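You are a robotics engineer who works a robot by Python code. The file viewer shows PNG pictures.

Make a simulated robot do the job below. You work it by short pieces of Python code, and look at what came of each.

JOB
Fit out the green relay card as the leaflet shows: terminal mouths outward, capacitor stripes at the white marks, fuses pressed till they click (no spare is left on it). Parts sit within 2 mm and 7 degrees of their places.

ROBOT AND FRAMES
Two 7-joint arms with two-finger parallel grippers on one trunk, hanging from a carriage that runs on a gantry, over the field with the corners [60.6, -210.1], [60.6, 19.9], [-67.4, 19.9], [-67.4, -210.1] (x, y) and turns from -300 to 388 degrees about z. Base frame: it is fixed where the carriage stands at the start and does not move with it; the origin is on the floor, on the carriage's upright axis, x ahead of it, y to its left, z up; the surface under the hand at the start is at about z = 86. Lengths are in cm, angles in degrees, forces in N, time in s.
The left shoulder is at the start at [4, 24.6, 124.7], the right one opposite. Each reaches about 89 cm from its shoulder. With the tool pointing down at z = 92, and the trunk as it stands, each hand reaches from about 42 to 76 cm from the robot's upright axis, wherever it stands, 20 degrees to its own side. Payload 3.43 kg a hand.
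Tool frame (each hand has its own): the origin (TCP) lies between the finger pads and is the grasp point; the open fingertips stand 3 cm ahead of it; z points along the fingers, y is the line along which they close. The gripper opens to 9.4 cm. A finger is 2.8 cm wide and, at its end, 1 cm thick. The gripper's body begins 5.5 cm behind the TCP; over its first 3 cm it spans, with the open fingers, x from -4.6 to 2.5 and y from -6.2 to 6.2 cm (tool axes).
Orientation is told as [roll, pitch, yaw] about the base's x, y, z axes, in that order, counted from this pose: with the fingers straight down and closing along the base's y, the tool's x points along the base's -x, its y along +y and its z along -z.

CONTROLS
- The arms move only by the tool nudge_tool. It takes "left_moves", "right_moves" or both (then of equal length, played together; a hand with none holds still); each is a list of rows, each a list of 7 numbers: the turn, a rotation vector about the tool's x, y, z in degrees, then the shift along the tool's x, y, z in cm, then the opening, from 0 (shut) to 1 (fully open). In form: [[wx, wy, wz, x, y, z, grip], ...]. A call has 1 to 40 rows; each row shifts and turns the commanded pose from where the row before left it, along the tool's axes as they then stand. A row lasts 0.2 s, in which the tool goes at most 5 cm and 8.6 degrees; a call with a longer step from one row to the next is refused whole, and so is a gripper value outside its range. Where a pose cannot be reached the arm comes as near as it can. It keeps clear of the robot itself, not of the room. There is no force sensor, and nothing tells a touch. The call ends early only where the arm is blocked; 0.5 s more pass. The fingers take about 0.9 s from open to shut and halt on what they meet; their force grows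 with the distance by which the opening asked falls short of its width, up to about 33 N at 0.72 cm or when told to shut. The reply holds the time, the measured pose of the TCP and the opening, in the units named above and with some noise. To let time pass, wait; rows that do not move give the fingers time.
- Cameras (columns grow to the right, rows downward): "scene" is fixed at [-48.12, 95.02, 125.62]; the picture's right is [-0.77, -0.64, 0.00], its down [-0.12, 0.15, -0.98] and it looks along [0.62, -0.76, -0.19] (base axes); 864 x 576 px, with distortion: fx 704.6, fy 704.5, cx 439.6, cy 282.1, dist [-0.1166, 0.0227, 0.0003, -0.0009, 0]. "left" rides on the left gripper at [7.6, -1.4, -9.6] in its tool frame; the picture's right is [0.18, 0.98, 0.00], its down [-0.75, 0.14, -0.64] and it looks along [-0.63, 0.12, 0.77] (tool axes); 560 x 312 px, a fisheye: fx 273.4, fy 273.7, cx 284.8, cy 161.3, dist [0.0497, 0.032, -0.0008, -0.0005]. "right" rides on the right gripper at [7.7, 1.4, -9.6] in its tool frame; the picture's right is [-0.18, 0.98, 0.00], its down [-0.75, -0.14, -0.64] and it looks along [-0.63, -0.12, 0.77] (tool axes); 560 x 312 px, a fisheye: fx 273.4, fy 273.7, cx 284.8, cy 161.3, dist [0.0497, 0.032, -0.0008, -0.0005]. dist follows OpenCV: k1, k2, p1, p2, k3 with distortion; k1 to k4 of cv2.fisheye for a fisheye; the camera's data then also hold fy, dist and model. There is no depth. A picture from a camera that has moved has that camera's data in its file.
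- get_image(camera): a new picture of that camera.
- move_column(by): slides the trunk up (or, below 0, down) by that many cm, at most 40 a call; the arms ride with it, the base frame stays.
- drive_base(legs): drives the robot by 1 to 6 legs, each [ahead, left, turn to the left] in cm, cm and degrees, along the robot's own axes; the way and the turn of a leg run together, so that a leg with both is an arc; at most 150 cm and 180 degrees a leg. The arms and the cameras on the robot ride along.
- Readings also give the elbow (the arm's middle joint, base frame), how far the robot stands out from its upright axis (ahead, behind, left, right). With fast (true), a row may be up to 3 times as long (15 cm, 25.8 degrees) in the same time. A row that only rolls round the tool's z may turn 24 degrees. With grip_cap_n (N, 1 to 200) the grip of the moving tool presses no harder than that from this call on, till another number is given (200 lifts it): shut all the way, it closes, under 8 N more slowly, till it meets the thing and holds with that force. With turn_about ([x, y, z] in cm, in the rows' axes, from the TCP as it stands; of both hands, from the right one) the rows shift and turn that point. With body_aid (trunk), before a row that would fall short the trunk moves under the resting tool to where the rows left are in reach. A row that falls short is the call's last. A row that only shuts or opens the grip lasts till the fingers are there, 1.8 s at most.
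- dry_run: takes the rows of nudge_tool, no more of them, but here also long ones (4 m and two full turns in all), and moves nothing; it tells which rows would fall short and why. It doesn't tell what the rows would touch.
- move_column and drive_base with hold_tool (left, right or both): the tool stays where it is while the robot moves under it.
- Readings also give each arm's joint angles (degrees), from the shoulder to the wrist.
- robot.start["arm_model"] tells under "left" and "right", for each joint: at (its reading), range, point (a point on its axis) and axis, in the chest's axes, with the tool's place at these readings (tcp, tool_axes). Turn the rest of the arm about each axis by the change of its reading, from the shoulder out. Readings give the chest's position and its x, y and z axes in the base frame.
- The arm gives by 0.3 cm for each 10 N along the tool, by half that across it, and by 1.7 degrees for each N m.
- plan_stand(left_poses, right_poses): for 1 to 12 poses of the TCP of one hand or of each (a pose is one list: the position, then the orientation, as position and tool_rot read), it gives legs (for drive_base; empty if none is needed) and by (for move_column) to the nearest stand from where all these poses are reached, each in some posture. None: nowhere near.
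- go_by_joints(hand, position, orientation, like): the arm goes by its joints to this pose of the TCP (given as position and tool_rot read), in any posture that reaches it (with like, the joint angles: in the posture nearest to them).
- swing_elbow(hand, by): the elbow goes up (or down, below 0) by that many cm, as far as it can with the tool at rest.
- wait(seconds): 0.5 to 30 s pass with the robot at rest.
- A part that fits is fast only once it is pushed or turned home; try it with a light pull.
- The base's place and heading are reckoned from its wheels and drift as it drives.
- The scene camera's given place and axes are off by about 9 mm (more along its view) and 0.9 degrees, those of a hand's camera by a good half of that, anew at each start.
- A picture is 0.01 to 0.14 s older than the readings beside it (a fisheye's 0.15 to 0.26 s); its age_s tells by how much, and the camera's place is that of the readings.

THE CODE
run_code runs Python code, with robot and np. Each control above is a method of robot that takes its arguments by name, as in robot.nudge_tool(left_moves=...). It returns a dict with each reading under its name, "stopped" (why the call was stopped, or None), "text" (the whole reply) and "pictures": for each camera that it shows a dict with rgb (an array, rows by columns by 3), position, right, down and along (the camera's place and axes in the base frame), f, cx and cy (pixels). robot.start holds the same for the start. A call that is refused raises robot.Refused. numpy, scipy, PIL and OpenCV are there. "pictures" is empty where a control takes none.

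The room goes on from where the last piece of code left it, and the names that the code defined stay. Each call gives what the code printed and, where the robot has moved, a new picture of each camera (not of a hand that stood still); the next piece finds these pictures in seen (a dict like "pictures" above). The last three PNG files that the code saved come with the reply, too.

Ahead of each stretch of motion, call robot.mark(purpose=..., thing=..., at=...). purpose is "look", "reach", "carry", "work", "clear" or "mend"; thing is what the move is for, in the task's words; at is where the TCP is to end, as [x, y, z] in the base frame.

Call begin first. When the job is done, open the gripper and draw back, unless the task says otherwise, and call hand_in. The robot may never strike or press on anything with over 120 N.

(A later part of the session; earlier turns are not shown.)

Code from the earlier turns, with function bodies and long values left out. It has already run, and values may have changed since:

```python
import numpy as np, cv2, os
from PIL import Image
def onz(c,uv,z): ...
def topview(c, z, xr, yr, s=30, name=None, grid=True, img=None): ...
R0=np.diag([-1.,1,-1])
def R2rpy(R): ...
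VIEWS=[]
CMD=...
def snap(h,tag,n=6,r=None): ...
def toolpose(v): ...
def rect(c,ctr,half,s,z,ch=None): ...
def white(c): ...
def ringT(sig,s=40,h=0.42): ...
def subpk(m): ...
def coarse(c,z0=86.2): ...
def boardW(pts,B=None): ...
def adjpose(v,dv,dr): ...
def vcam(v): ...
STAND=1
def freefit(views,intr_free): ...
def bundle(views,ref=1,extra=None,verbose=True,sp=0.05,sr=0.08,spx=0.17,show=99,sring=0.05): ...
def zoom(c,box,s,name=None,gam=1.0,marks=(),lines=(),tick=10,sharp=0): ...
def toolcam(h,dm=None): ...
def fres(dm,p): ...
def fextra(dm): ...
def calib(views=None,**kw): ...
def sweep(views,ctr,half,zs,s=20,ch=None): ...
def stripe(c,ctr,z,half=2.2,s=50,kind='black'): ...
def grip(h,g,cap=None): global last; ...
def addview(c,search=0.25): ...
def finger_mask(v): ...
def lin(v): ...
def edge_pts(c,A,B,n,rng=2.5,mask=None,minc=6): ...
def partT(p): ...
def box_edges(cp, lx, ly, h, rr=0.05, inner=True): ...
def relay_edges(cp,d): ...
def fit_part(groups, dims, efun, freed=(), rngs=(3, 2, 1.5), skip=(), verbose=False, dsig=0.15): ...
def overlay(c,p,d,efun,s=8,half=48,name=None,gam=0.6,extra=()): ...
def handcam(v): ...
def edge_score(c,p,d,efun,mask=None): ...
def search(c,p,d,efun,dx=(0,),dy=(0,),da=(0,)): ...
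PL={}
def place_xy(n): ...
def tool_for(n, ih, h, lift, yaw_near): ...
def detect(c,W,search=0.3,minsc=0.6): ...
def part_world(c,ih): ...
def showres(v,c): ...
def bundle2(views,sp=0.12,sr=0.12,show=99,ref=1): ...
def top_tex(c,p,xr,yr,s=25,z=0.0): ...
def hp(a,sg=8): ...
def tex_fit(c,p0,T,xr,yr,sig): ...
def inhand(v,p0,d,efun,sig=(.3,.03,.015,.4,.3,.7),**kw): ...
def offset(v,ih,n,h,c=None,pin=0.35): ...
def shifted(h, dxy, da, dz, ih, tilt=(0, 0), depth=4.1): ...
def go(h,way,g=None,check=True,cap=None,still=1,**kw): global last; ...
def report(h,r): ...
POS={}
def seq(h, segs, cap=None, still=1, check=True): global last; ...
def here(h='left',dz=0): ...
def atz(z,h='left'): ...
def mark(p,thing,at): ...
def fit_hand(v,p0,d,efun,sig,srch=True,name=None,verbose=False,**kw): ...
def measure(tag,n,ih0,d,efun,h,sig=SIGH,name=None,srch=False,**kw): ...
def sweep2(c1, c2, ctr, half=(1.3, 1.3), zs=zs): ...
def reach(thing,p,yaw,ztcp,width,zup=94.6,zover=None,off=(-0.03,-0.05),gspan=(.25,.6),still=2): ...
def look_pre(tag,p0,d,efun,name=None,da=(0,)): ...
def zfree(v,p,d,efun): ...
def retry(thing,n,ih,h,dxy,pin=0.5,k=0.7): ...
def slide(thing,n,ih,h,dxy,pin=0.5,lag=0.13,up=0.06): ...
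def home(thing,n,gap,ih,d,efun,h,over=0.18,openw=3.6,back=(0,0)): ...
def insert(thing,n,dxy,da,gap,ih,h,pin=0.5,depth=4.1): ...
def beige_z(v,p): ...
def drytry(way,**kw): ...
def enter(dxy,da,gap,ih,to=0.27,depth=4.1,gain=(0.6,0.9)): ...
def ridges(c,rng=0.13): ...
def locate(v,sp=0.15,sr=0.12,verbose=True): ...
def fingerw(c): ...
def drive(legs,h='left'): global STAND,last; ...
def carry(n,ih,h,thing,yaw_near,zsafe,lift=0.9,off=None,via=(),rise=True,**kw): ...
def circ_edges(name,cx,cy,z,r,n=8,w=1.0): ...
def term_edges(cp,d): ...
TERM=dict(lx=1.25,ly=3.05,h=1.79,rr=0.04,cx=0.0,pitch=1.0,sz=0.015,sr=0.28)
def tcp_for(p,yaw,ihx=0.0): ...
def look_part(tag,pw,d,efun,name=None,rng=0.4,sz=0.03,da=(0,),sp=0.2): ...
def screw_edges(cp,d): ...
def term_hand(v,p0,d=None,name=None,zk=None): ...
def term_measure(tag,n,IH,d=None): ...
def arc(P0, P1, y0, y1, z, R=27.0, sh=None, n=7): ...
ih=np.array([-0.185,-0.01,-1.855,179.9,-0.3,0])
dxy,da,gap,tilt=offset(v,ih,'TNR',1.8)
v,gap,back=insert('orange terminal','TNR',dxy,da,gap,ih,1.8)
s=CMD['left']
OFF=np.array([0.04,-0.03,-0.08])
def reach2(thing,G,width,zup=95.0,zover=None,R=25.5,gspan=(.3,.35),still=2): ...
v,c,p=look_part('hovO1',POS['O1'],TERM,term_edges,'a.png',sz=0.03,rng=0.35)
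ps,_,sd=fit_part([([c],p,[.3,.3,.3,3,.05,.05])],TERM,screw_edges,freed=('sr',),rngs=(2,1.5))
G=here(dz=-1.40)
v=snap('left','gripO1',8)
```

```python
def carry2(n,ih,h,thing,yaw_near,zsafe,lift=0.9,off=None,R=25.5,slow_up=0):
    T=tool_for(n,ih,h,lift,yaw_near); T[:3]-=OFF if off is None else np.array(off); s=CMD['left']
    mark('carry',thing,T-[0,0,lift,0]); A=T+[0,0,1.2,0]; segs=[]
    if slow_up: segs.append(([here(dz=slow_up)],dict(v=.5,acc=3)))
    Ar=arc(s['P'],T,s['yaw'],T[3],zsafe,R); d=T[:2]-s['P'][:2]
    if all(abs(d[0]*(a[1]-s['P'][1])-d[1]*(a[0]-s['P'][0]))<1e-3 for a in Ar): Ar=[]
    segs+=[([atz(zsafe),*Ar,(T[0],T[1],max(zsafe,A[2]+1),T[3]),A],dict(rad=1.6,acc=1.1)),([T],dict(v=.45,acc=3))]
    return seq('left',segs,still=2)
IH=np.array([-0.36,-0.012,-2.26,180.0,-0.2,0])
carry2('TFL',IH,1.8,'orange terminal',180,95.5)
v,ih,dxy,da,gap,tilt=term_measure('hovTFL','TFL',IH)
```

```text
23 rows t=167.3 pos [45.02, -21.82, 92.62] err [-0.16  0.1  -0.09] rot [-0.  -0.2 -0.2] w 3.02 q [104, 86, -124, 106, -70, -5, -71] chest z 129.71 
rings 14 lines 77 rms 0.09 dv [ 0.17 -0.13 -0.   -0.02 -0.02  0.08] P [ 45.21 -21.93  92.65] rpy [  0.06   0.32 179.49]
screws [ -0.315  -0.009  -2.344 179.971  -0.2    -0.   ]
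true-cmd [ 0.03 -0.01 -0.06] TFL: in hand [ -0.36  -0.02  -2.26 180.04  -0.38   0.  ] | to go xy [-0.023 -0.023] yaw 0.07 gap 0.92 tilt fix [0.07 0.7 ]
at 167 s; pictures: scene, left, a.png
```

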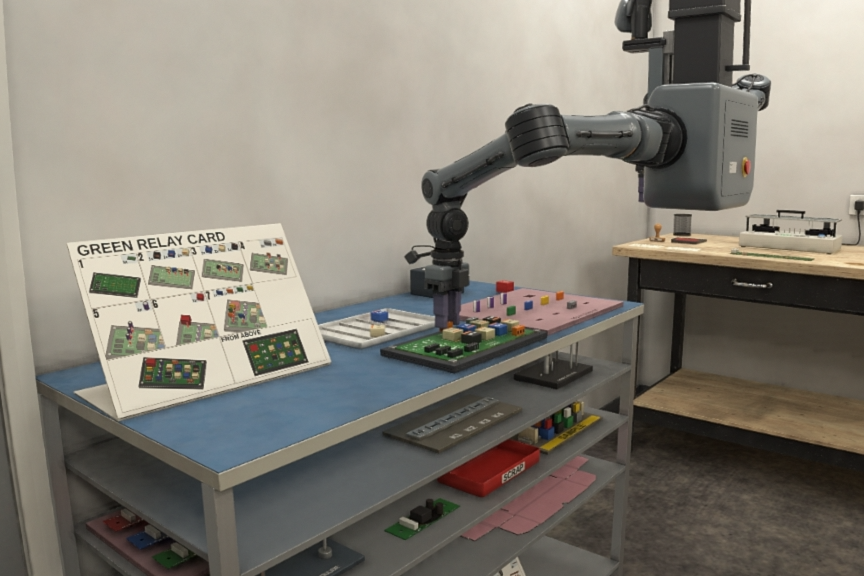

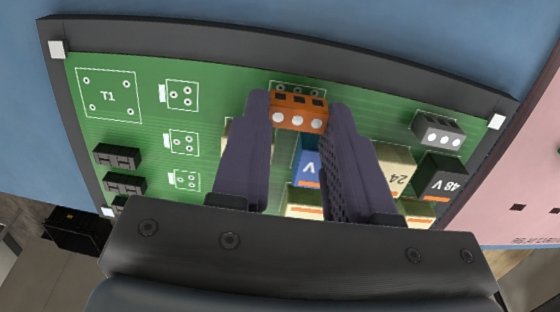

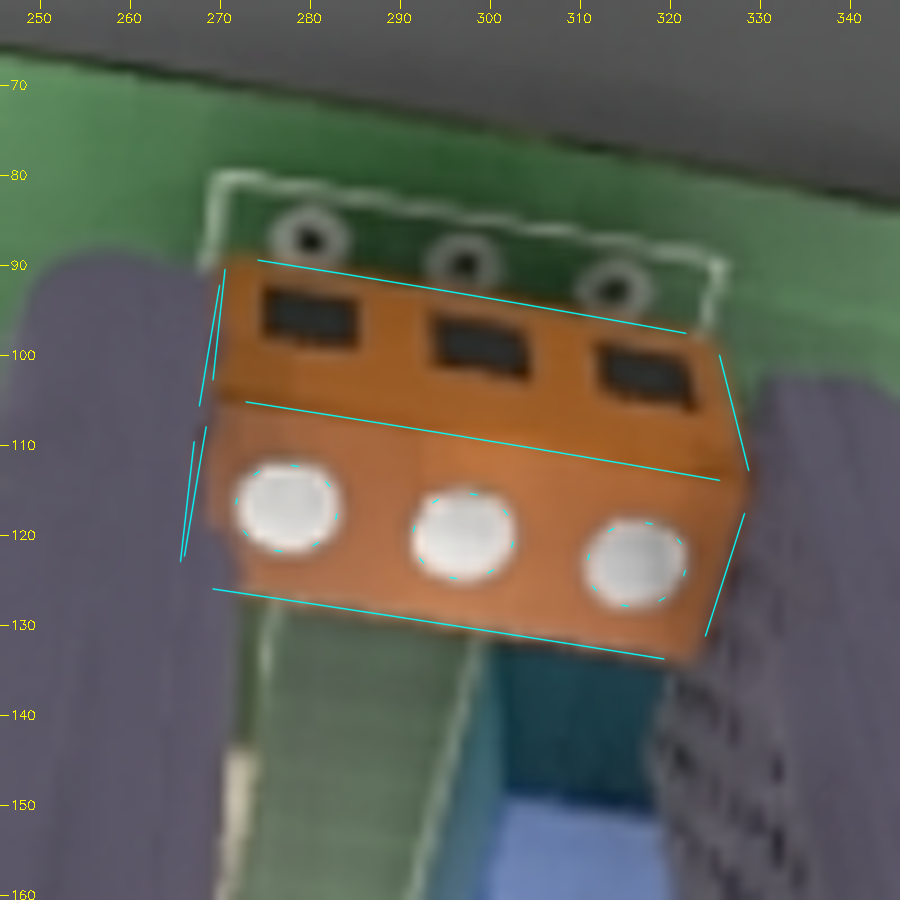

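```python
ih=np.array([-0.345,-0.015,-2.29,180.0,-0.2,0]); dxy,da,gap,tilt=offset(v,ih,'TFL',1.8)
v,gap,back=insert('orange terminal','TFL',dxy*[0,0.5],0.0,gap,ih,1.8,depth=4.4)
home('orange terminal','TFL',gap,ih,TERM,term_edges,1.8,back=back,openw=3.9,over=0.14)
V={(v_['h'],v_['tag']):v_ for v_ in VIEWS}
ps,_,sd=fit_part([([vcam(V['right',t]) for t in ('start','up')],[37.85,-64.1,89.0,180,0,0],[.3,.3,.05,1,.05,.05])],TERM,term_edges,rngs=(2,1.5)); print(ps[0].round(2))
print(onz(vcam(V['left','gripO1']),[(104.5,7.5)],89.1).round(2))
POS['G2']=np.array([ps[0][0],ps[0][1],89.08,180,0,0]); p=POS['G2']
reach2('grey terminal',(p[0]+0.1,p[1],92.7,179.7),3.9,zover=94.6)
v,c,p=look_part('hovG2',POS['G2'],TERM,term_edges,'a.png',sz=0.03,rng=0.45)
ps,_,sd=fit_part([([c],p,[.3,.3,.3,3,.05,.05])],TERM,screw_edges,freed=('sr',),rngs=(2,1.5)); print('screws',ps[0].round(2))
```

```text
TFL: in hand [ -0.34  -0.02  -2.29 180.    -0.2    0.  ] | to go xy [-0.002 -0.017] yaw 0.11 gap 0.89 tilt fix [0.07 0.52]
5 rows t=169.1 pos [45.14, -21.95, 92.17] err [-0.04 -0.02  0.08] rot [-0.3 -0.1 -0.3] w 3.02 q [103, 85, -124, 106, -69, -4, -71] chest z 129.71 
rings 13 lines 76 rms 0.09 dv [ 0.07 -0.08 -0.05 -0.01  0.08  0.24] P [ 45.28 -21.94  92.03] rpy [  0.32   0.03 179.56]
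true-cmd [ 0.1  -0.02 -0.07] TFL: in hand [ -0.34  -0.02  -2.29 180.    -0.2    0.  ] | to go xy [-0.051  0.017] yaw 0.04 gap 0.27 tilt fix [0.32 0.22]
3 rows t=169.7 pos [45.2, -21.8, 91.94] err [0.02 0.13 0.26] rot [-0.4  0.1 -0.1] w 3.02 q [102, 85, -124, 106, -69, -4, -71] chest z 129.73 
TFL: in hand [ -0.34  -0.02  -2.29 180.    -0.2    0.  ] | to go xy [-0.034  0.012] yaw -0.05 gap 0.09 tilt fix [0.29 0.24]
1 rows t=170.6 pos [45.12, -21.96, 91.64] err [-0.06 -0.03 -0.04] rot [-0.4  0.1 -0.1] w 3.92 q [102, 85, -124, 106, -68, -4, -71] chest z 129.71 
[ 38.04 -64.1   88.98 180.7    0.01   0.  ]
[[ 37.96 -63.11  89.1 ]]
18 rows t=174.3 pos [38.01, -64.13, 92.72] err [-0.13 -0.03  0.02] rot [-0.2  0.  -0.2] w 3.92 q [93, 21, -115, 130, -69, -13, 16] chest z 129.43 
part [ 38.05 -64.04  89.06 179.95  -0.     0.01] tool [ 37.98 -64.07  92.76] cmd [ 38.14 -64.1   92.7 ] in hand frame [-0.07 -0.05 -3.71]
screws [ 38.03 -64.04  89.03 179.91  -0.     0.01]
at 174 s; pictures: scene, left, a.png
```

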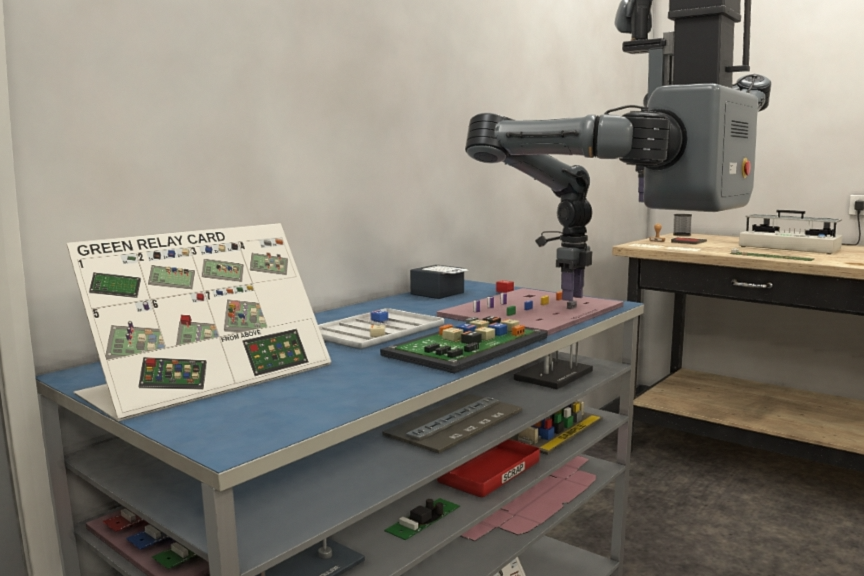

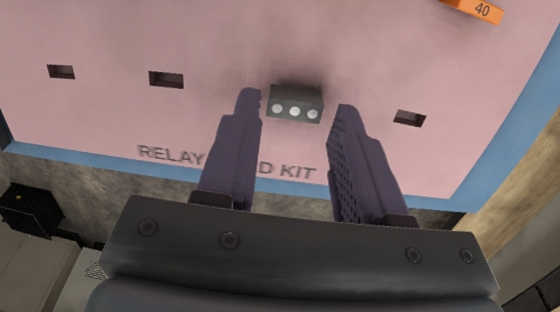

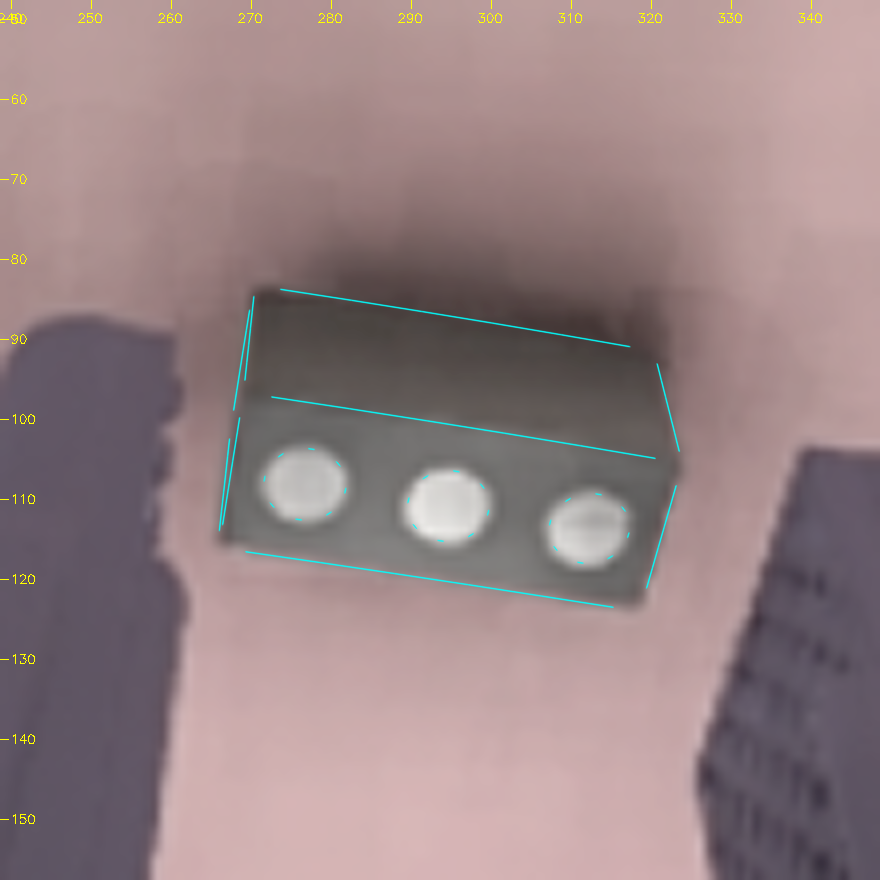

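```python
G=here(dz=-1.88); mark('reach','grey terminal',G)
seq('left',[([G],dict(v=.8,acc=1.5))],still=0)
grip('left',0.0,cap=18)
v=snap('left','gripG2',8); v['st']=STAND
IH=term_hand(v,[-0.07,0,-1.83,0,0,0],name='b.png',zk=-1.83); IH[4]*=0.4; IH[5]=0; IH[3]*=0.4
carry2('TNL',IH,1.8,'grey terminal',180,95.0,off=(0.06,-0.02,-0.07))
v,ih,dxy,da,gap,tilt=term_measure('hovTNL','TNL',IH)
```

```text
3 rows t=175.4 pos [38.2, -64.2, 90.99] err [ 0.06 -0.1   0.17] rot [-0.2  0.  -0.2] w 3.92 q [90, 20, -116, 128, -68, -16, 14] chest z 129.43 
t=176.9 pos [38.07, -64.11, 90.9] err [-0.07 -0.01  0.08] rot [-0.2  0.  -0.2] w 3.01 q [90, 20, -116, 128, -68, -16, 14] chest z 129.42 
screws [ 0.136  0.008 -1.928 -0.016 -0.     0.   ] [0.068 0.018 0.104 0.448] 0.287
all [ 0.107  0.001 -1.889 -0.022  0.055 -0.355] [0.01 0.01 0.   0.74 0.27 1.13]
21 rows t=181.2 pos [33.3, -21.91, 92.26] err [ 0.07 -0.08 -0.07] rot [-0.2  0.  -0.1] w 3.01 q [82, 105, -107, 122, -68, -11, -76] chest z 130.16 
rings 6 lines 8 rms 0.09 dv [-0.03 -0.1  -0.09  0.01 -0.02  0.18] P [ 33.24 -21.89  92.16] rpy [  0.2    0.07 179.67]
screws [ 0.136  0.006 -1.927 -0.139  0.022  0.   ]
true-cmd [ 0.   -0.06 -0.17] TNL: in hand [ 0.11 -0.   -1.89 -0.15  0.89 -0.  ] | to go xy [0.025 0.052] yaw 0.08 gap 0.80 tilt fix [0.2  0.96]
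at 181 s; pictures: scene, left, b.png, a.png
```

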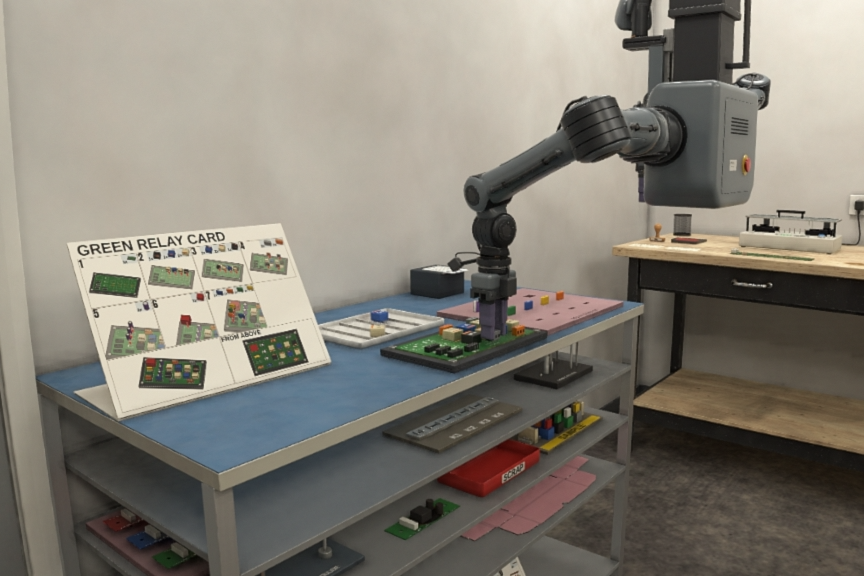

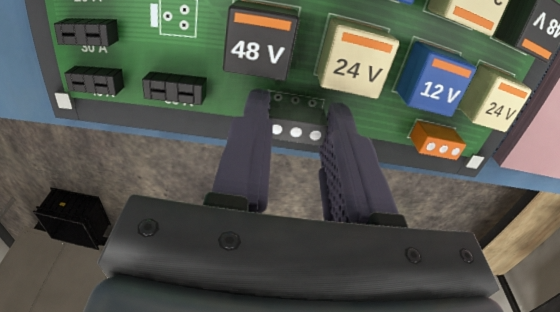

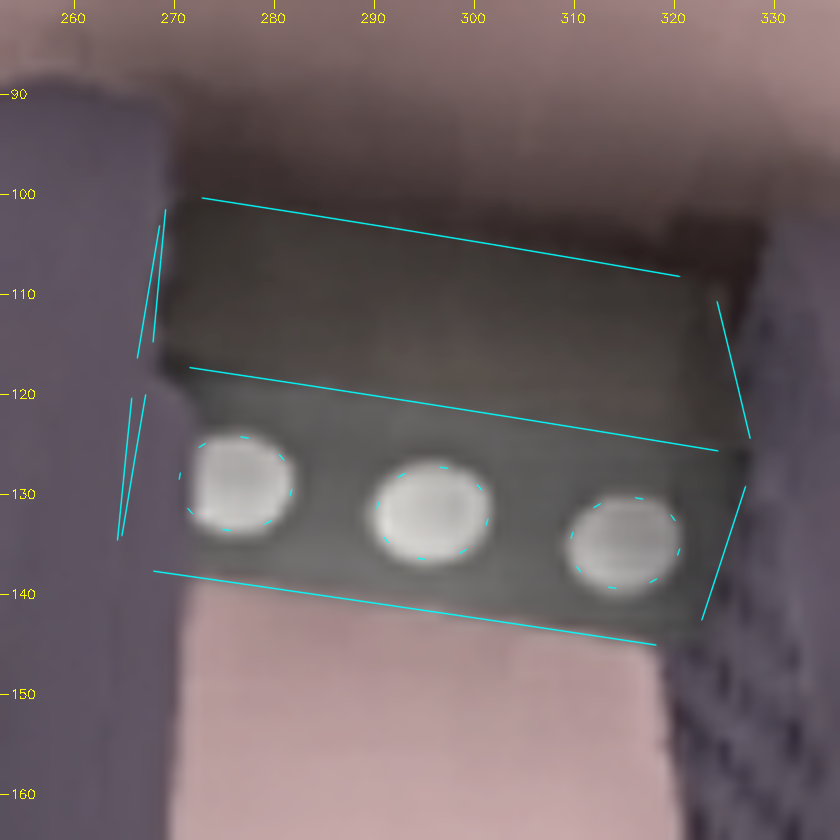

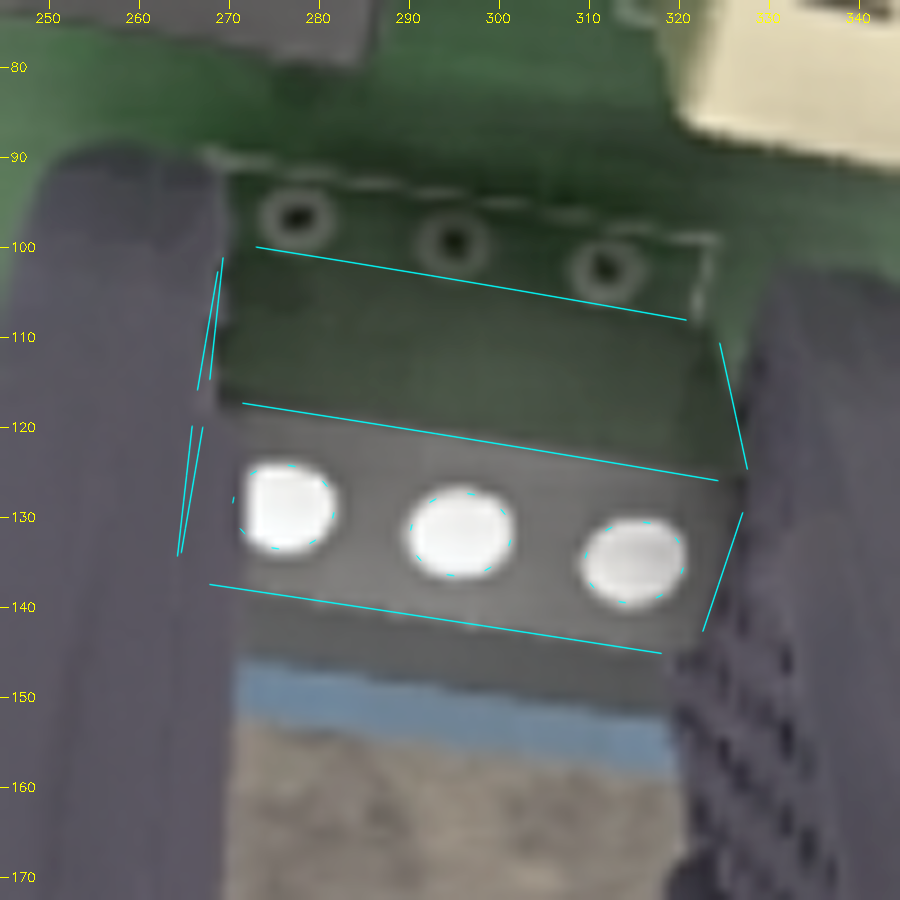

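```python
ih=np.array([0.115,0,-1.895,-0.1,0.3,0]); dxy,da,gap,tilt=offset(v,ih,'TNL',1.8)
v,gap,back=insert('grey terminal','TNL',dxy,0.0,gap,ih,1.8)
home('grey terminal','TNL',gap,ih,TERM,term_edges,1.8,back=back,openw=3.9,over=0.16)
V={(v_['h'],v_['tag']):v_ for v_ in VIEWS}
vs=[vcam(V[k]) for k in (('left','stand1'),('left','start'),('right','start'),('right','stand1'),('left','highTNR'))]
for z in (90.2,):
    Image.fromarray(np.vstack([topview(c_,z,(52,58),(-62,-42),s=40) for c_ in vs[:4]])).save('a.png')
zs=np.arange(89,91.5,0.05)
for y in (-46.3,-52.3,-58.3): print(y,sweep2(vs[0],vs[2],(55.0,y),(1.0,1.0),zs),sweep2(vs[0],vs[1],(55.0,y),(1.0,1.0),zs))
```

```text
TNL: in hand [ 0.12  0.   -1.9  -0.1   0.3   0.  ] | to go xy [0.05  0.054] yaw 0.03 gap 0.80 tilt fix [0.2  0.37]
5 rows t=182.3 pos [33.27, -21.84, 91.74] err [ 0.01 -0.06 -0.07] rot [-0.2  0.  -0.1] w 3.01 q [82, 105, -108, 122, -67, -11, -76] chest z 130.16 
rings 3 lines 8 rms 0.09 dv [ 0.07 -0.03 -0.14 -0.03 -0.   -0.  ] P [ 33.29 -21.8   91.65] rpy [  0.22   0.07 179.52]
true-cmd [ 0.03 -0.02 -0.15] TNL: in hand [ 0.12  0.   -1.9  -0.1   0.3   0.  ] | to go xy [-0.01  -0.034] yaw 0.17 gap 0.29 tilt fix [0.23 0.37]
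3 rows t=183.0 pos [33.31, -21.82, 91.49] err [ 0.05 -0.04  0.13] rot [-0.2  0.  -0.1] w 3.01 q [81, 104, -108, 121, -66, -11, -76] chest z 130.18 
TNL: in hand [ 0.12  0.   -1.9  -0.1   0.3   0.  ] | to go xy [-0.005 -0.031] yaw 0.17 gap 0.03 tilt fix [0.29 0.38]
1 rows t=183.8 pos [33.22, -21.81, 91.14] err [-0.04 -0.03 -0.22] rot [-0.3  0.  -0.1] w 3.91 q [81, 104, -108, 121, -65, -11, -76] chest z 130.15 
-46.3 (np.float64(89.8), np.float32(0.76)) (np.float64(89.75), np.float32(0.82))
-52.3 (np.float64(89.85), np.float32(0.85)) (np.float64(89.8), np.float32(0.9))
-58.3 (np.float64(89.8), np.float32(0.78)) (np.float64(89.8), np.float32(0.88))
at 184 s; pictures: scene, left, a.png
```

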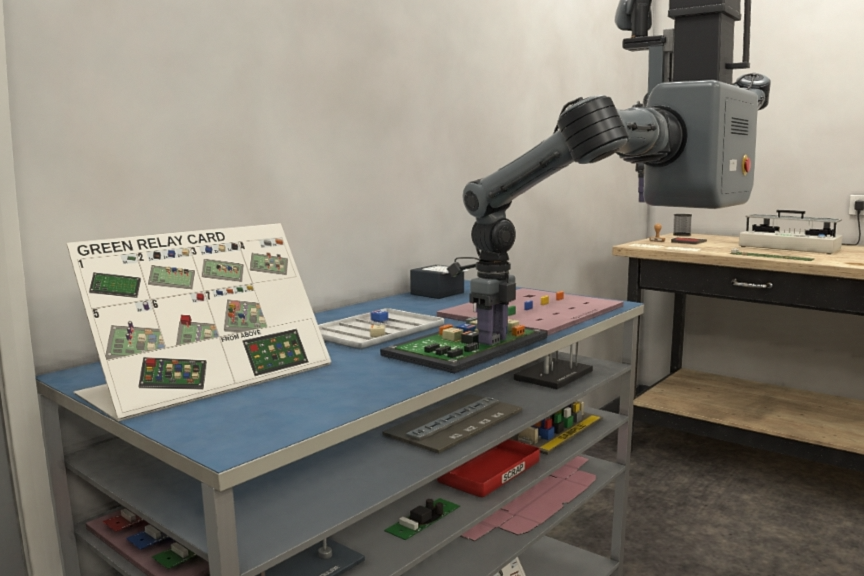

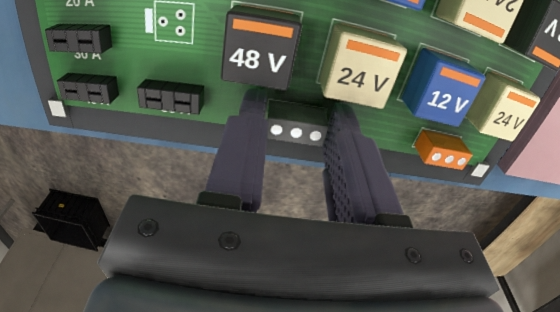

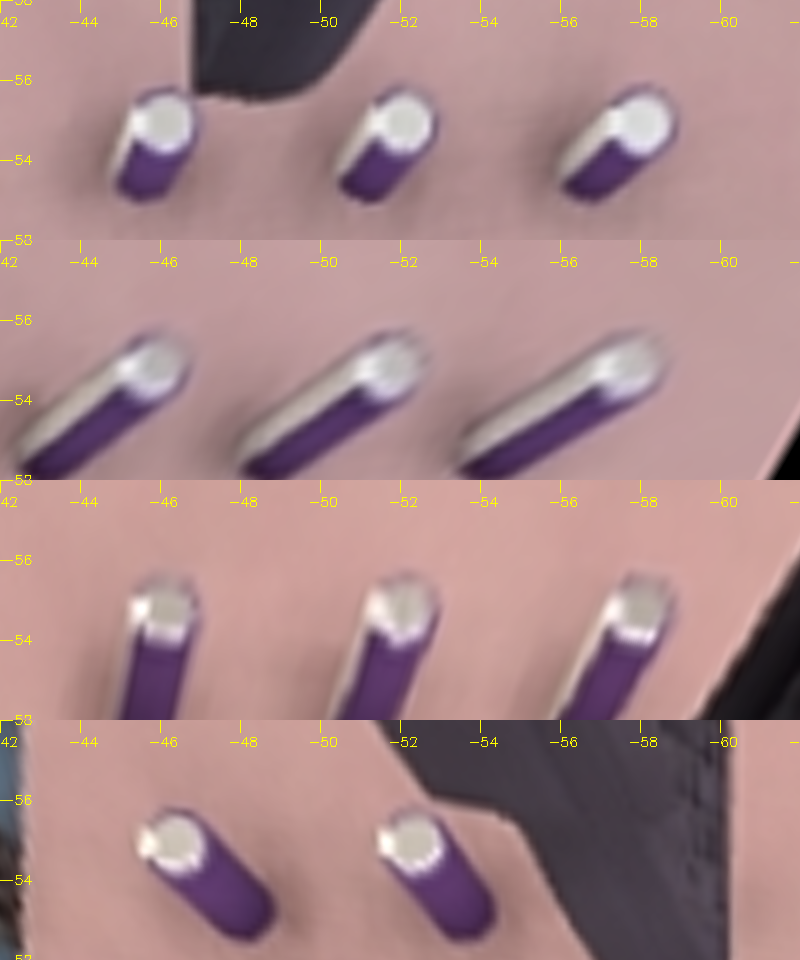

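```python
for i,y in enumerate((-46.25,-52.25,-58.25)): POS['CP%d'%i]=np.array([55.13,y,89.87,90,0,0])
for n,cx in (('C0',5.2),('C1',1.6),('C2',-2.0)): PL[n]=((cx,11.4),90.)
p=POS['CP0']
reach2('capacitor',(p[0],p[1],93.6,269.7),2.8,zup=95.0,zover=95.4)
v=snap('left','hovCP0',8); v['st']=STAND; c=vcam(v)
zoom(c,(250,60,350,180),9,'a.png',gam=.8);
```

```text
18 rows t=187.5 pos [55.04, -46.43, 93.58] err [-0.09 -0.18 -0.02] rot [-0.4 -0.1 -0.1] w 2.8 q [90, 49, -108, 106, -73, -4, 56] chest z 129.68
at 188 s; pictures: scene, left, a.png
```

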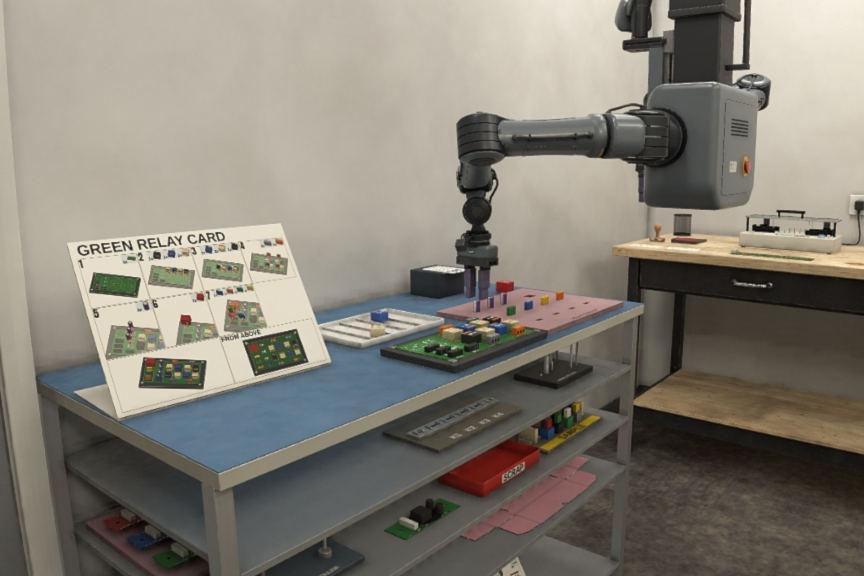

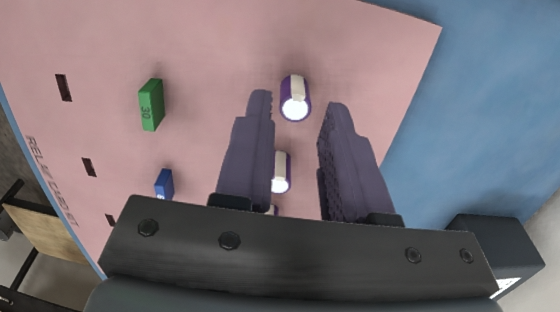

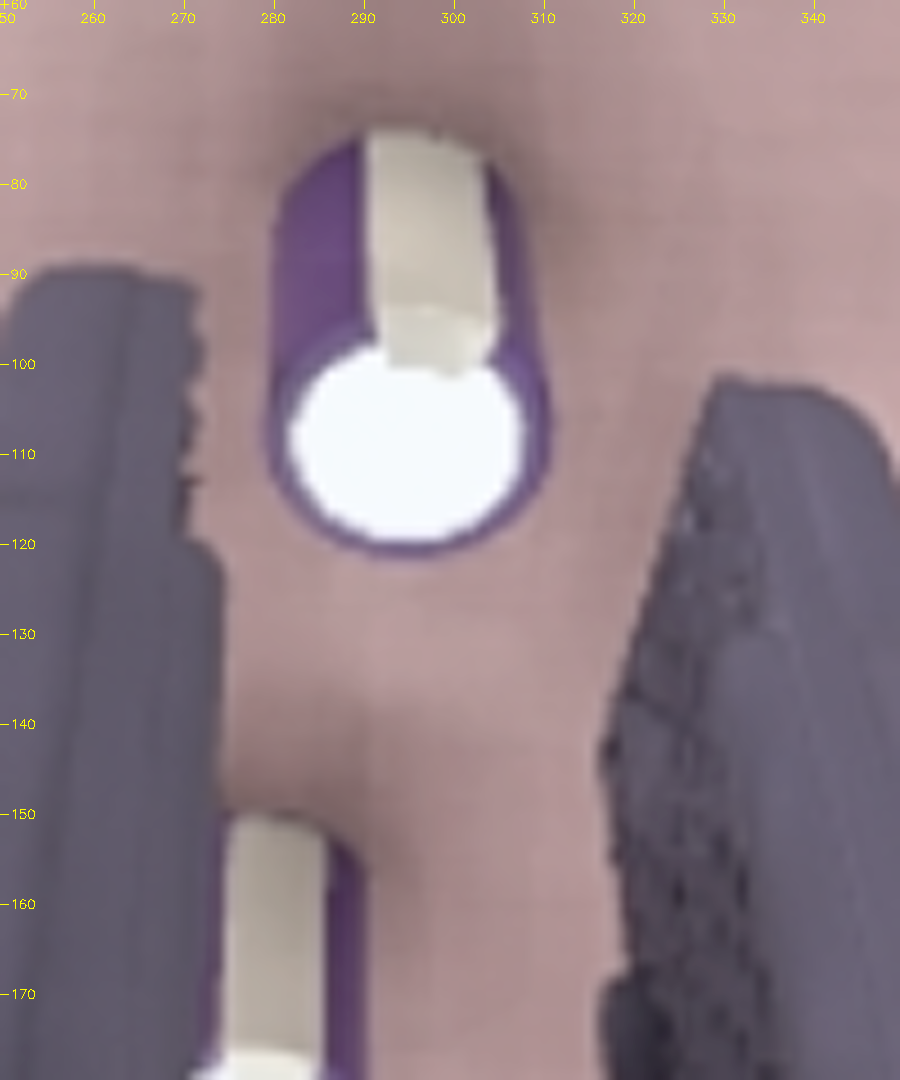

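```python
def cap_edges(cp,d):
    r,h=d['r'],d['h']; E=[]; az=np.arctan2(cp[1],cp[0]); D=np.hypot(cp[0],cp[1]); da=np.arccos(min(r/D,1))
    for k,sg in (('L',1),('R',-1)):
        a=az+sg*da; p=r*np.array([np.cos(a),np.sin(a),0]); E.append(('sil'+k,p+[0,0,-0.25],p+[0,0,-h+0.25],1.0))
    def arcs(nm,rad,z,angs,w):
        for i,t in enumerate(angs):
            p=np.array([rad*np.cos(t),rad*np.sin(t),z]); dd=np.array([-np.sin(t),np.cos(t),0])*0.025; E.append(('%s%d'%(nm,i),p-dd,p+dd,w))
    arcs('top',d['rt'],-0.03,az+np.pi+np.radians(np.arange(-70,71,14)),0.6)
    arcs('bot',r-0.02,-h,np.radians([-65,-52,-39,39,52,65]),0.5)
    arcs('disc',d['rd'],0.01,np.radians(np.arange(50,311,13)),0.8)
    for k,sg in (('a',1),('b',-1)): p=np.array([d['sx'],sg*d['sw'],0]); E.append(('str'+k,p+[0,0,-0.3],p+[0,0,-h+0.3],1.0))
    E.append(('strbot',np.array([d['sx']+.05,-.2,-d['sh']]),np.array([d['sx']+.05,.2,-d['sh']]),0.6))
    return E
CAP=dict(r=0.84,h=2.6,rt=0.83,rd=0.69,sx=0.80,sw=0.36,sh=2.6)
p0=search(c,POS['CP0'],CAP,cap_edges,dx=np.arange(-.4,.41,.05),dy=np.arange(-.4,.41,.05))
ps,d,sd=fit_part([([c],p0,[.3,.3,.003,5,.02,.02])],CAP,cap_edges,freed=('r','h','rt','rd','sw','sh'),rngs=(2,1.5,1.2))
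print(ps[0].round(3),{k:round(float(x),3) for k,x in d.items()},sd.round(3)); print(c['P'].round(2),R2rpy(c['R']).round(2),(R0@c['R'].T@(ps[0][:3]-c['P'])).round(2))
overlay(c,ps[0],d,cap_edges,s=12,name='a.png',gam=.8,half=35);
```

```text
[ 55.054 -46.147  89.87   88.907  -0.001  -0.003] {'r': 0.892, 'h': 2.812, 'rt': 0.723, 'rd': 0.705, 'sx': 0.8, 'sw': 0.405, 'sh': 2.777} [0.004 0.008 0.003 0.604 0.02  0.02  0.007 0.065 0.011 0.005 0.007 0.065]
[ 55.09 -46.3   93.61] [  0.09  -0.35 -90.38] [-0.18 -0.04 -3.74]
at 188 s; pictures: a.png
```

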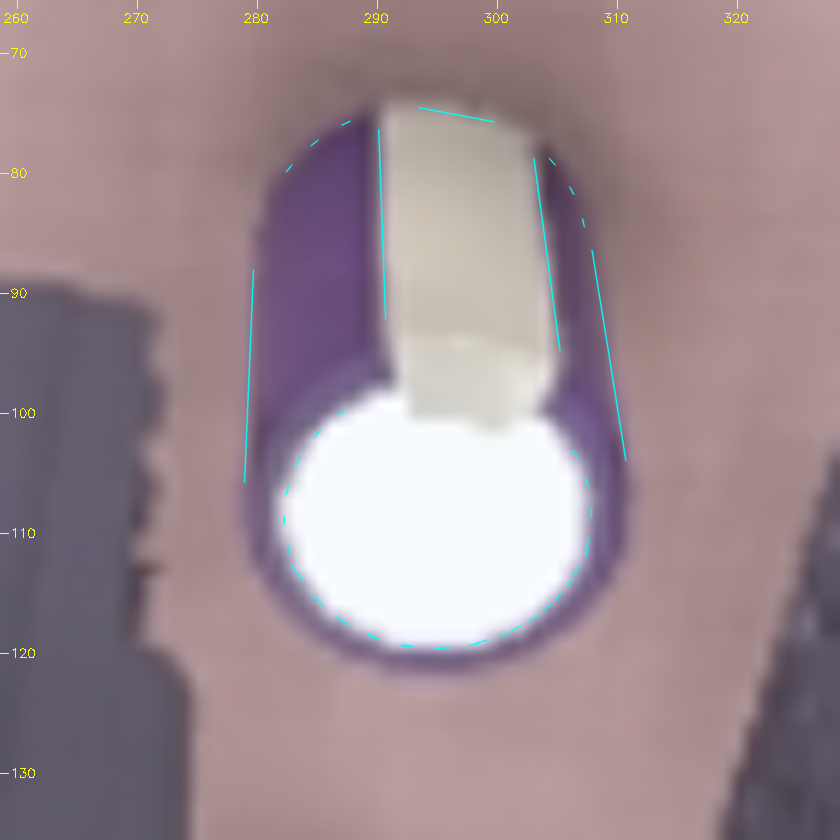

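```python
cH0=c
G=here(dz=-2.05); mark('reach','capacitor',G)
seq('left',[([G],dict(v=.8,acc=1.5))],still=2)
vp=snap('left','preCP0',8); vp['st']=STAND
grip('left',0.0,cap=15)
v=snap('left','gripCP0',8); v['st']=STAND
def cap_edges2(cp,d): return [e for e in cap_edges(cp,d) if not e[0].startswith('top')]
CAP.update(r=0.87,h=2.75,rd=0.70,sw=0.4,sh=2.75)
c2=vcam(vp); print(c2['P'].round(2))
for cc in ([cH0],[c2]):
    p0=search(cc[0],[55.05,-46.15,89.87,89,0,0],CAP,cap_edges2,dx=np.arange(-.2,.21,.04),dy=np.arange(-.2,.21,.04))
    ps,d,sd=fit_part([(cc,p0,[.3,.3,.003,5,.02,.02])],CAP,cap_edges2,freed=('r','h','rd','sw','sh'),rngs=(2,1.5,1.2))
    print(ps[0].round(3),{k:round(float(x),3) for k,x in d.items()})
Image.fromarray(np.hstack([overlay(c2,ps[0],d,cap_edges2,s=9,gam=.8,half=40),zoom(v,(255,80,335,160),9,gam=.8)])).save('a.png')
```

```text
5 rows t=188.6 pos [55.08, -46.49, 91.66] err [-0.05 -0.24  0.11] rot [-0.4 -0.1 -0.2] w 2.8 q [88, 48, -108, 104, -71, -6, 55] chest z 129.68 
t=189.9 pos [55.08, -46.5, 91.65] err [-0.05 -0.25  0.1 ] rot [-0.4 -0.1 -0.2] w 1.7 q [88, 48, -108, 104, -71, -6, 55] chest z 129.68 
[ 55.06 -46.44  91.62]
[ 55.055 -46.147  89.87   88.932  -0.001  -0.003] {'r': 0.892, 'h': 2.835, 'rt': 0.83, 'rd': 0.704, 'sx': 0.8, 'sw': 0.405, 'sh': 2.802}
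[ 55.147 -46.28   89.87   89.08   -0.001  -0.003] {'r': 0.891, 'h': 2.89, 'rt': 0.83, 'rd': 0.702, 'sx': 0.8, 'sw': 0.41, 'sh': 2.87}
at 190 s; pictures: scene, left, a.png
```

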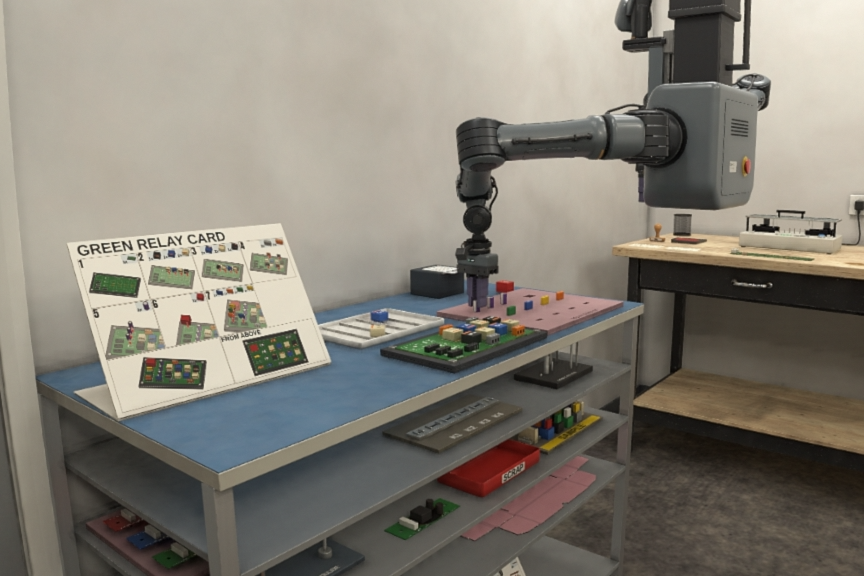

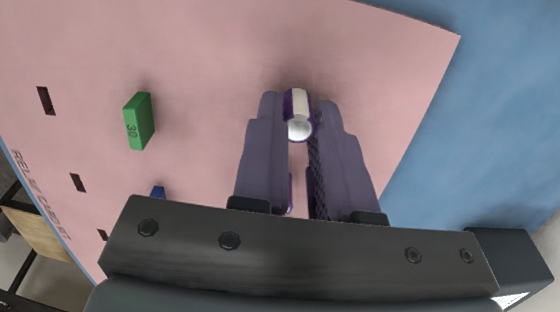

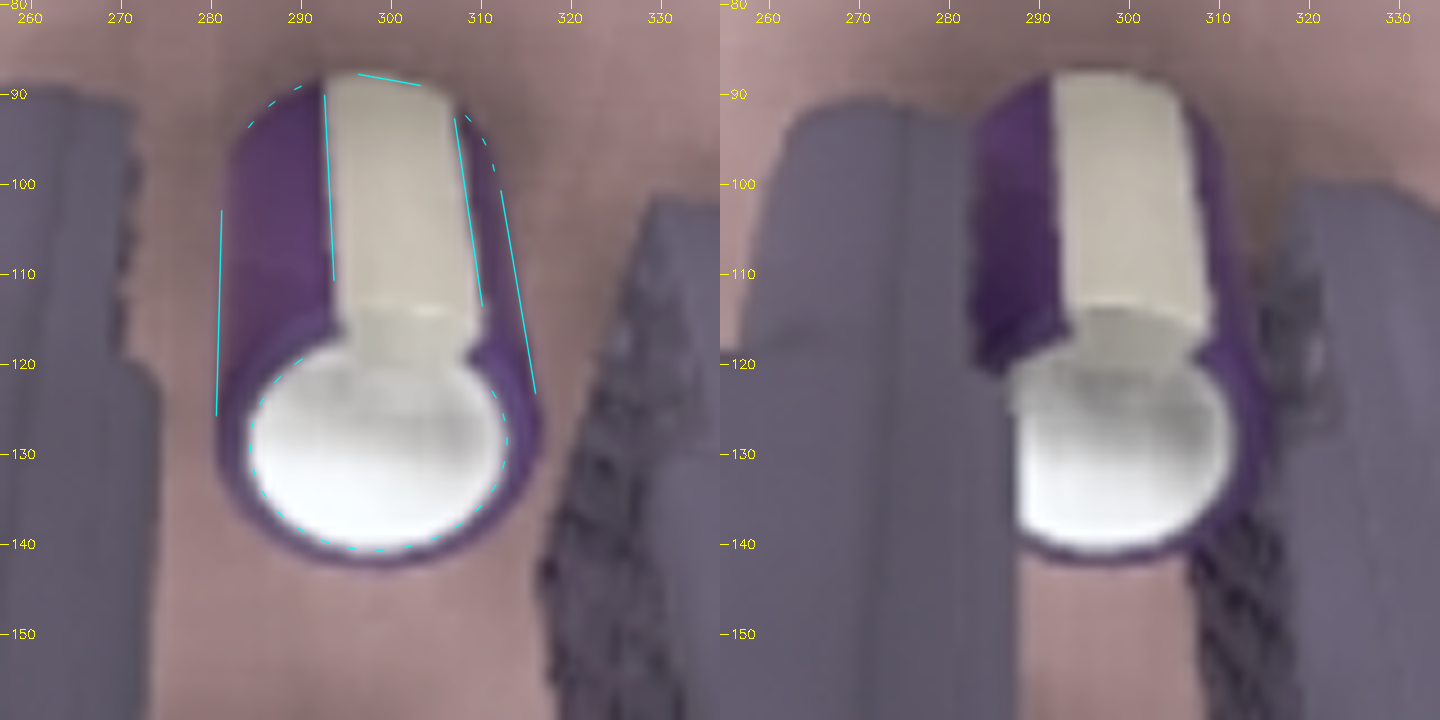

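```python
CAP.update(r=0.885,sx=0.82)
ztop=c2['P'][2]-1.71
ps,CAP,sd=fit_part([([c2],[55.147,-46.26,ztop,89.2,0,0],[.3,.3,.003,5,.02,.02])],CAP,cap_edges2,freed=('r','h','rd','sw','sh'),rngs=(2,1.5,1.2))
print(ps[0].round(3),{k:round(float(x),3) for k,x in CAP.items()},'hand frame',(R0@c2['R'].T@(ps[0][:3]-c2['P'])).round(3),'yaw',ps[0][3]-R2rpy(c2['R'])[2])
def cap_hand(v,p0,name=None,verbose=False):
    hc=handcam(v); p=search(hc,p0,CAP,cap_edges2,dx=np.arange(-.2,.21,.03))
    ps,_,sd=fit_part([([hc],p,[.3,.015,.003,5,1.5,.15])],CAP,cap_edges2,rngs=(1.8,1.3),verbose=verbose); print('cap in hand',ps[0].round(3),sd.round(2))
    if name: overlay(hc,ps[0],CAP,cap_edges2,s=10,name=name,gam=.8,half=45)
    return ps[0]
IH=cap_hand(v,[-0.2,-0.005,-1.71,179.5,0,0],'b.png'); IH[5]=0
carry2('C0',IH,2.6,'capacitor',270,95.8,off=(0.05,-0.15,-0.08),lift=1.0)
v=snap('left','hovC0',8); addview(v,0.4); c=locate(v,sp=0.25); ih=cap_hand(v,IH,'a.png')
print('true-cmd',(c['P']-CMD['left']['P']).round(2)); dxy,da,gap,tilt=offset(v,ih,'C0',2.6)
```

```text
[ 55.141 -46.258  89.905  89.557  -0.001  -0.003] {'r': 0.888, 'h': 2.883, 'rt': 0.83, 'rd': 0.699, 'sx': 0.82, 'sw': 0.406, 'sh': 2.821} hand frame [-0.193  0.076 -1.709] yaw 180.01565996932078
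cap in hand [ -0.196  -0.002  -1.71  178.156  -0.048   0.087] [0.01 0.01 0.   0.8  0.51 0.14]
18 rows t=193.6 pos [44.65, -15.19, 93.03] err [ 0.06  0.04 -0.03] rot [-0.2  0.1 -0. ] w 1.7 q [93, 89, -112, 96, -71, -2, 9] chest z 130.27 
rings 8 lines 53 rms 0.07 dv [ 0.07 -0.06 -0.02  0.    0.03  0.13] P [ 44.59 -15.24  92.97] rpy [ -0.11  -0.2  -88.4 ]
cap in hand [ -0.188   0.001  -1.71  178.31   -0.077   0.081] [0.01 0.01 0.   0.77 0.56 0.14]
true-cmd [ 0.   -0.   -0.09]
C0: in hand [ -0.19   0.    -1.71 178.31  -0.08   0.08] | to go xy [ 0.057 -0.122] yaw -0.31 gap 0.99 tilt fix [ 0.13 -0.18]
at 194 s; pictures: scene, left, b.png, a.png
```

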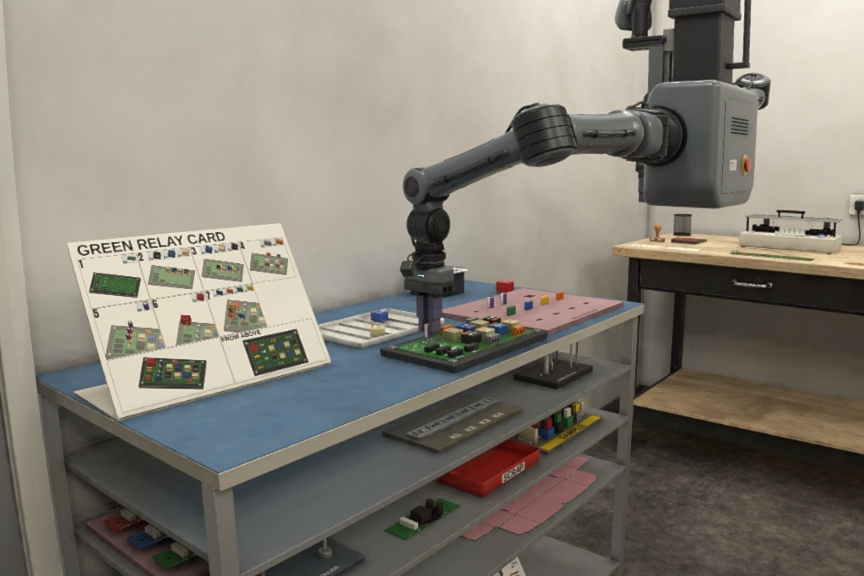

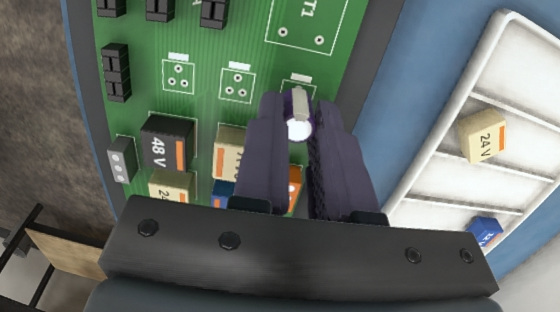

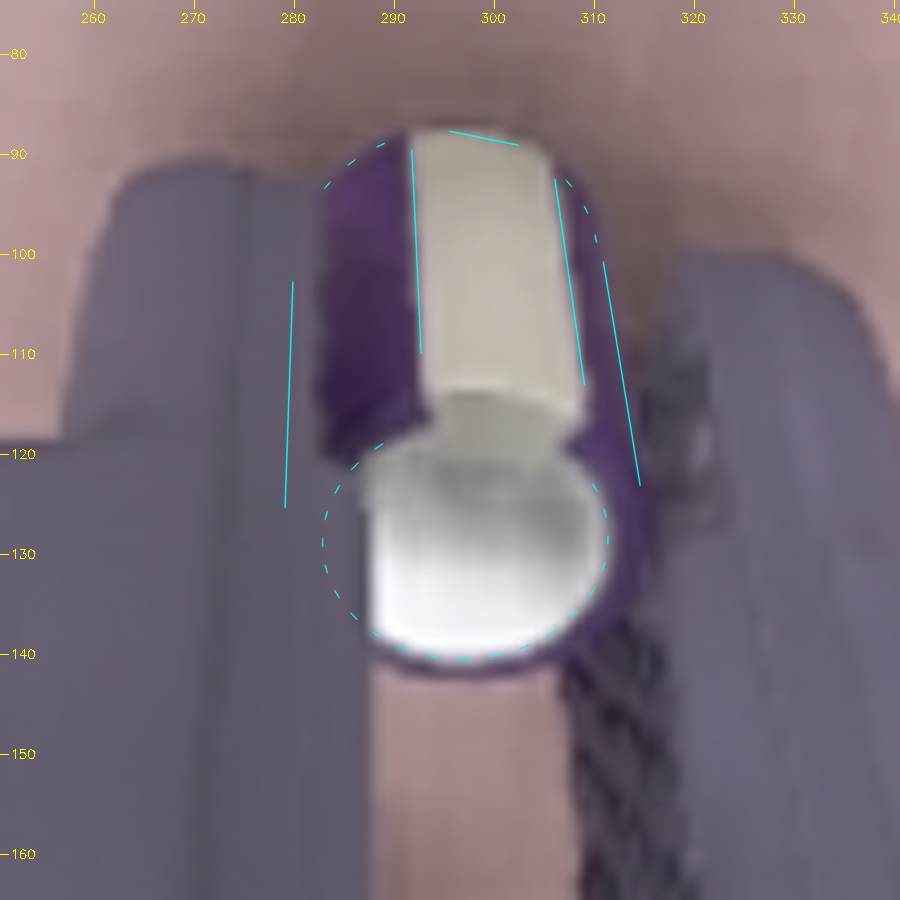

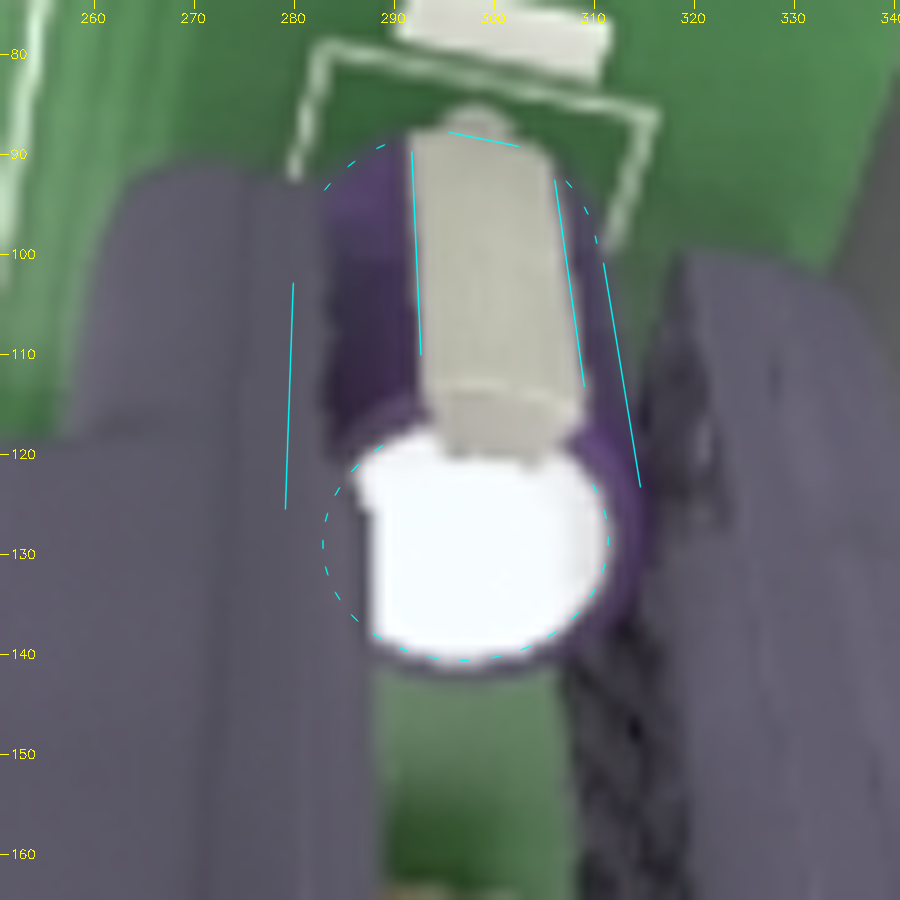

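```python
mark('work','capacitor',here(dz=-gap))
enter(dxy,0.0,gap-0.05,ih,to=0.25,depth=4.7)
v=snap('left','inC0',6); addview(v,0.3); c=locate(v); print('true-cmd',(c['P']-CMD['left']['P']).round(2),end=' ')
dxy,da,gap,_=offset(v,ih,'C0',2.6); cap_hand(v,ih,'a.png');
```

```text
6 rows t=194.9 pos [44.73, -15.39, 92.26] err [ 0.11 -0.05 -0.11] rot [-0.3 -0.  -0.1] w 1.7 q [92, 88, -112, 96, -70, -2, 9] chest z 130.27 
rings 8 lines 51 rms 0.08 dv [0.   0.04 0.   0.   0.05 0.12] P [ 44.66 -15.41  92.27] rpy [ -0.09  -0.22 -88.49]
true-cmd [ 0.03 -0.07 -0.09] C0: in hand [ -0.19   0.    -1.71 178.31  -0.08   0.08] | to go xy [-0.011  0.055] yaw -0.22 gap 0.30 tilt fix [ 0.15 -0.17]
cap in hand [ -0.185   0.016  -1.71  179.617  -0.899   0.073] [0.01 0.01 0.   0.79 0.56 0.14]
at 195 s; pictures: scene, left, a.png
```

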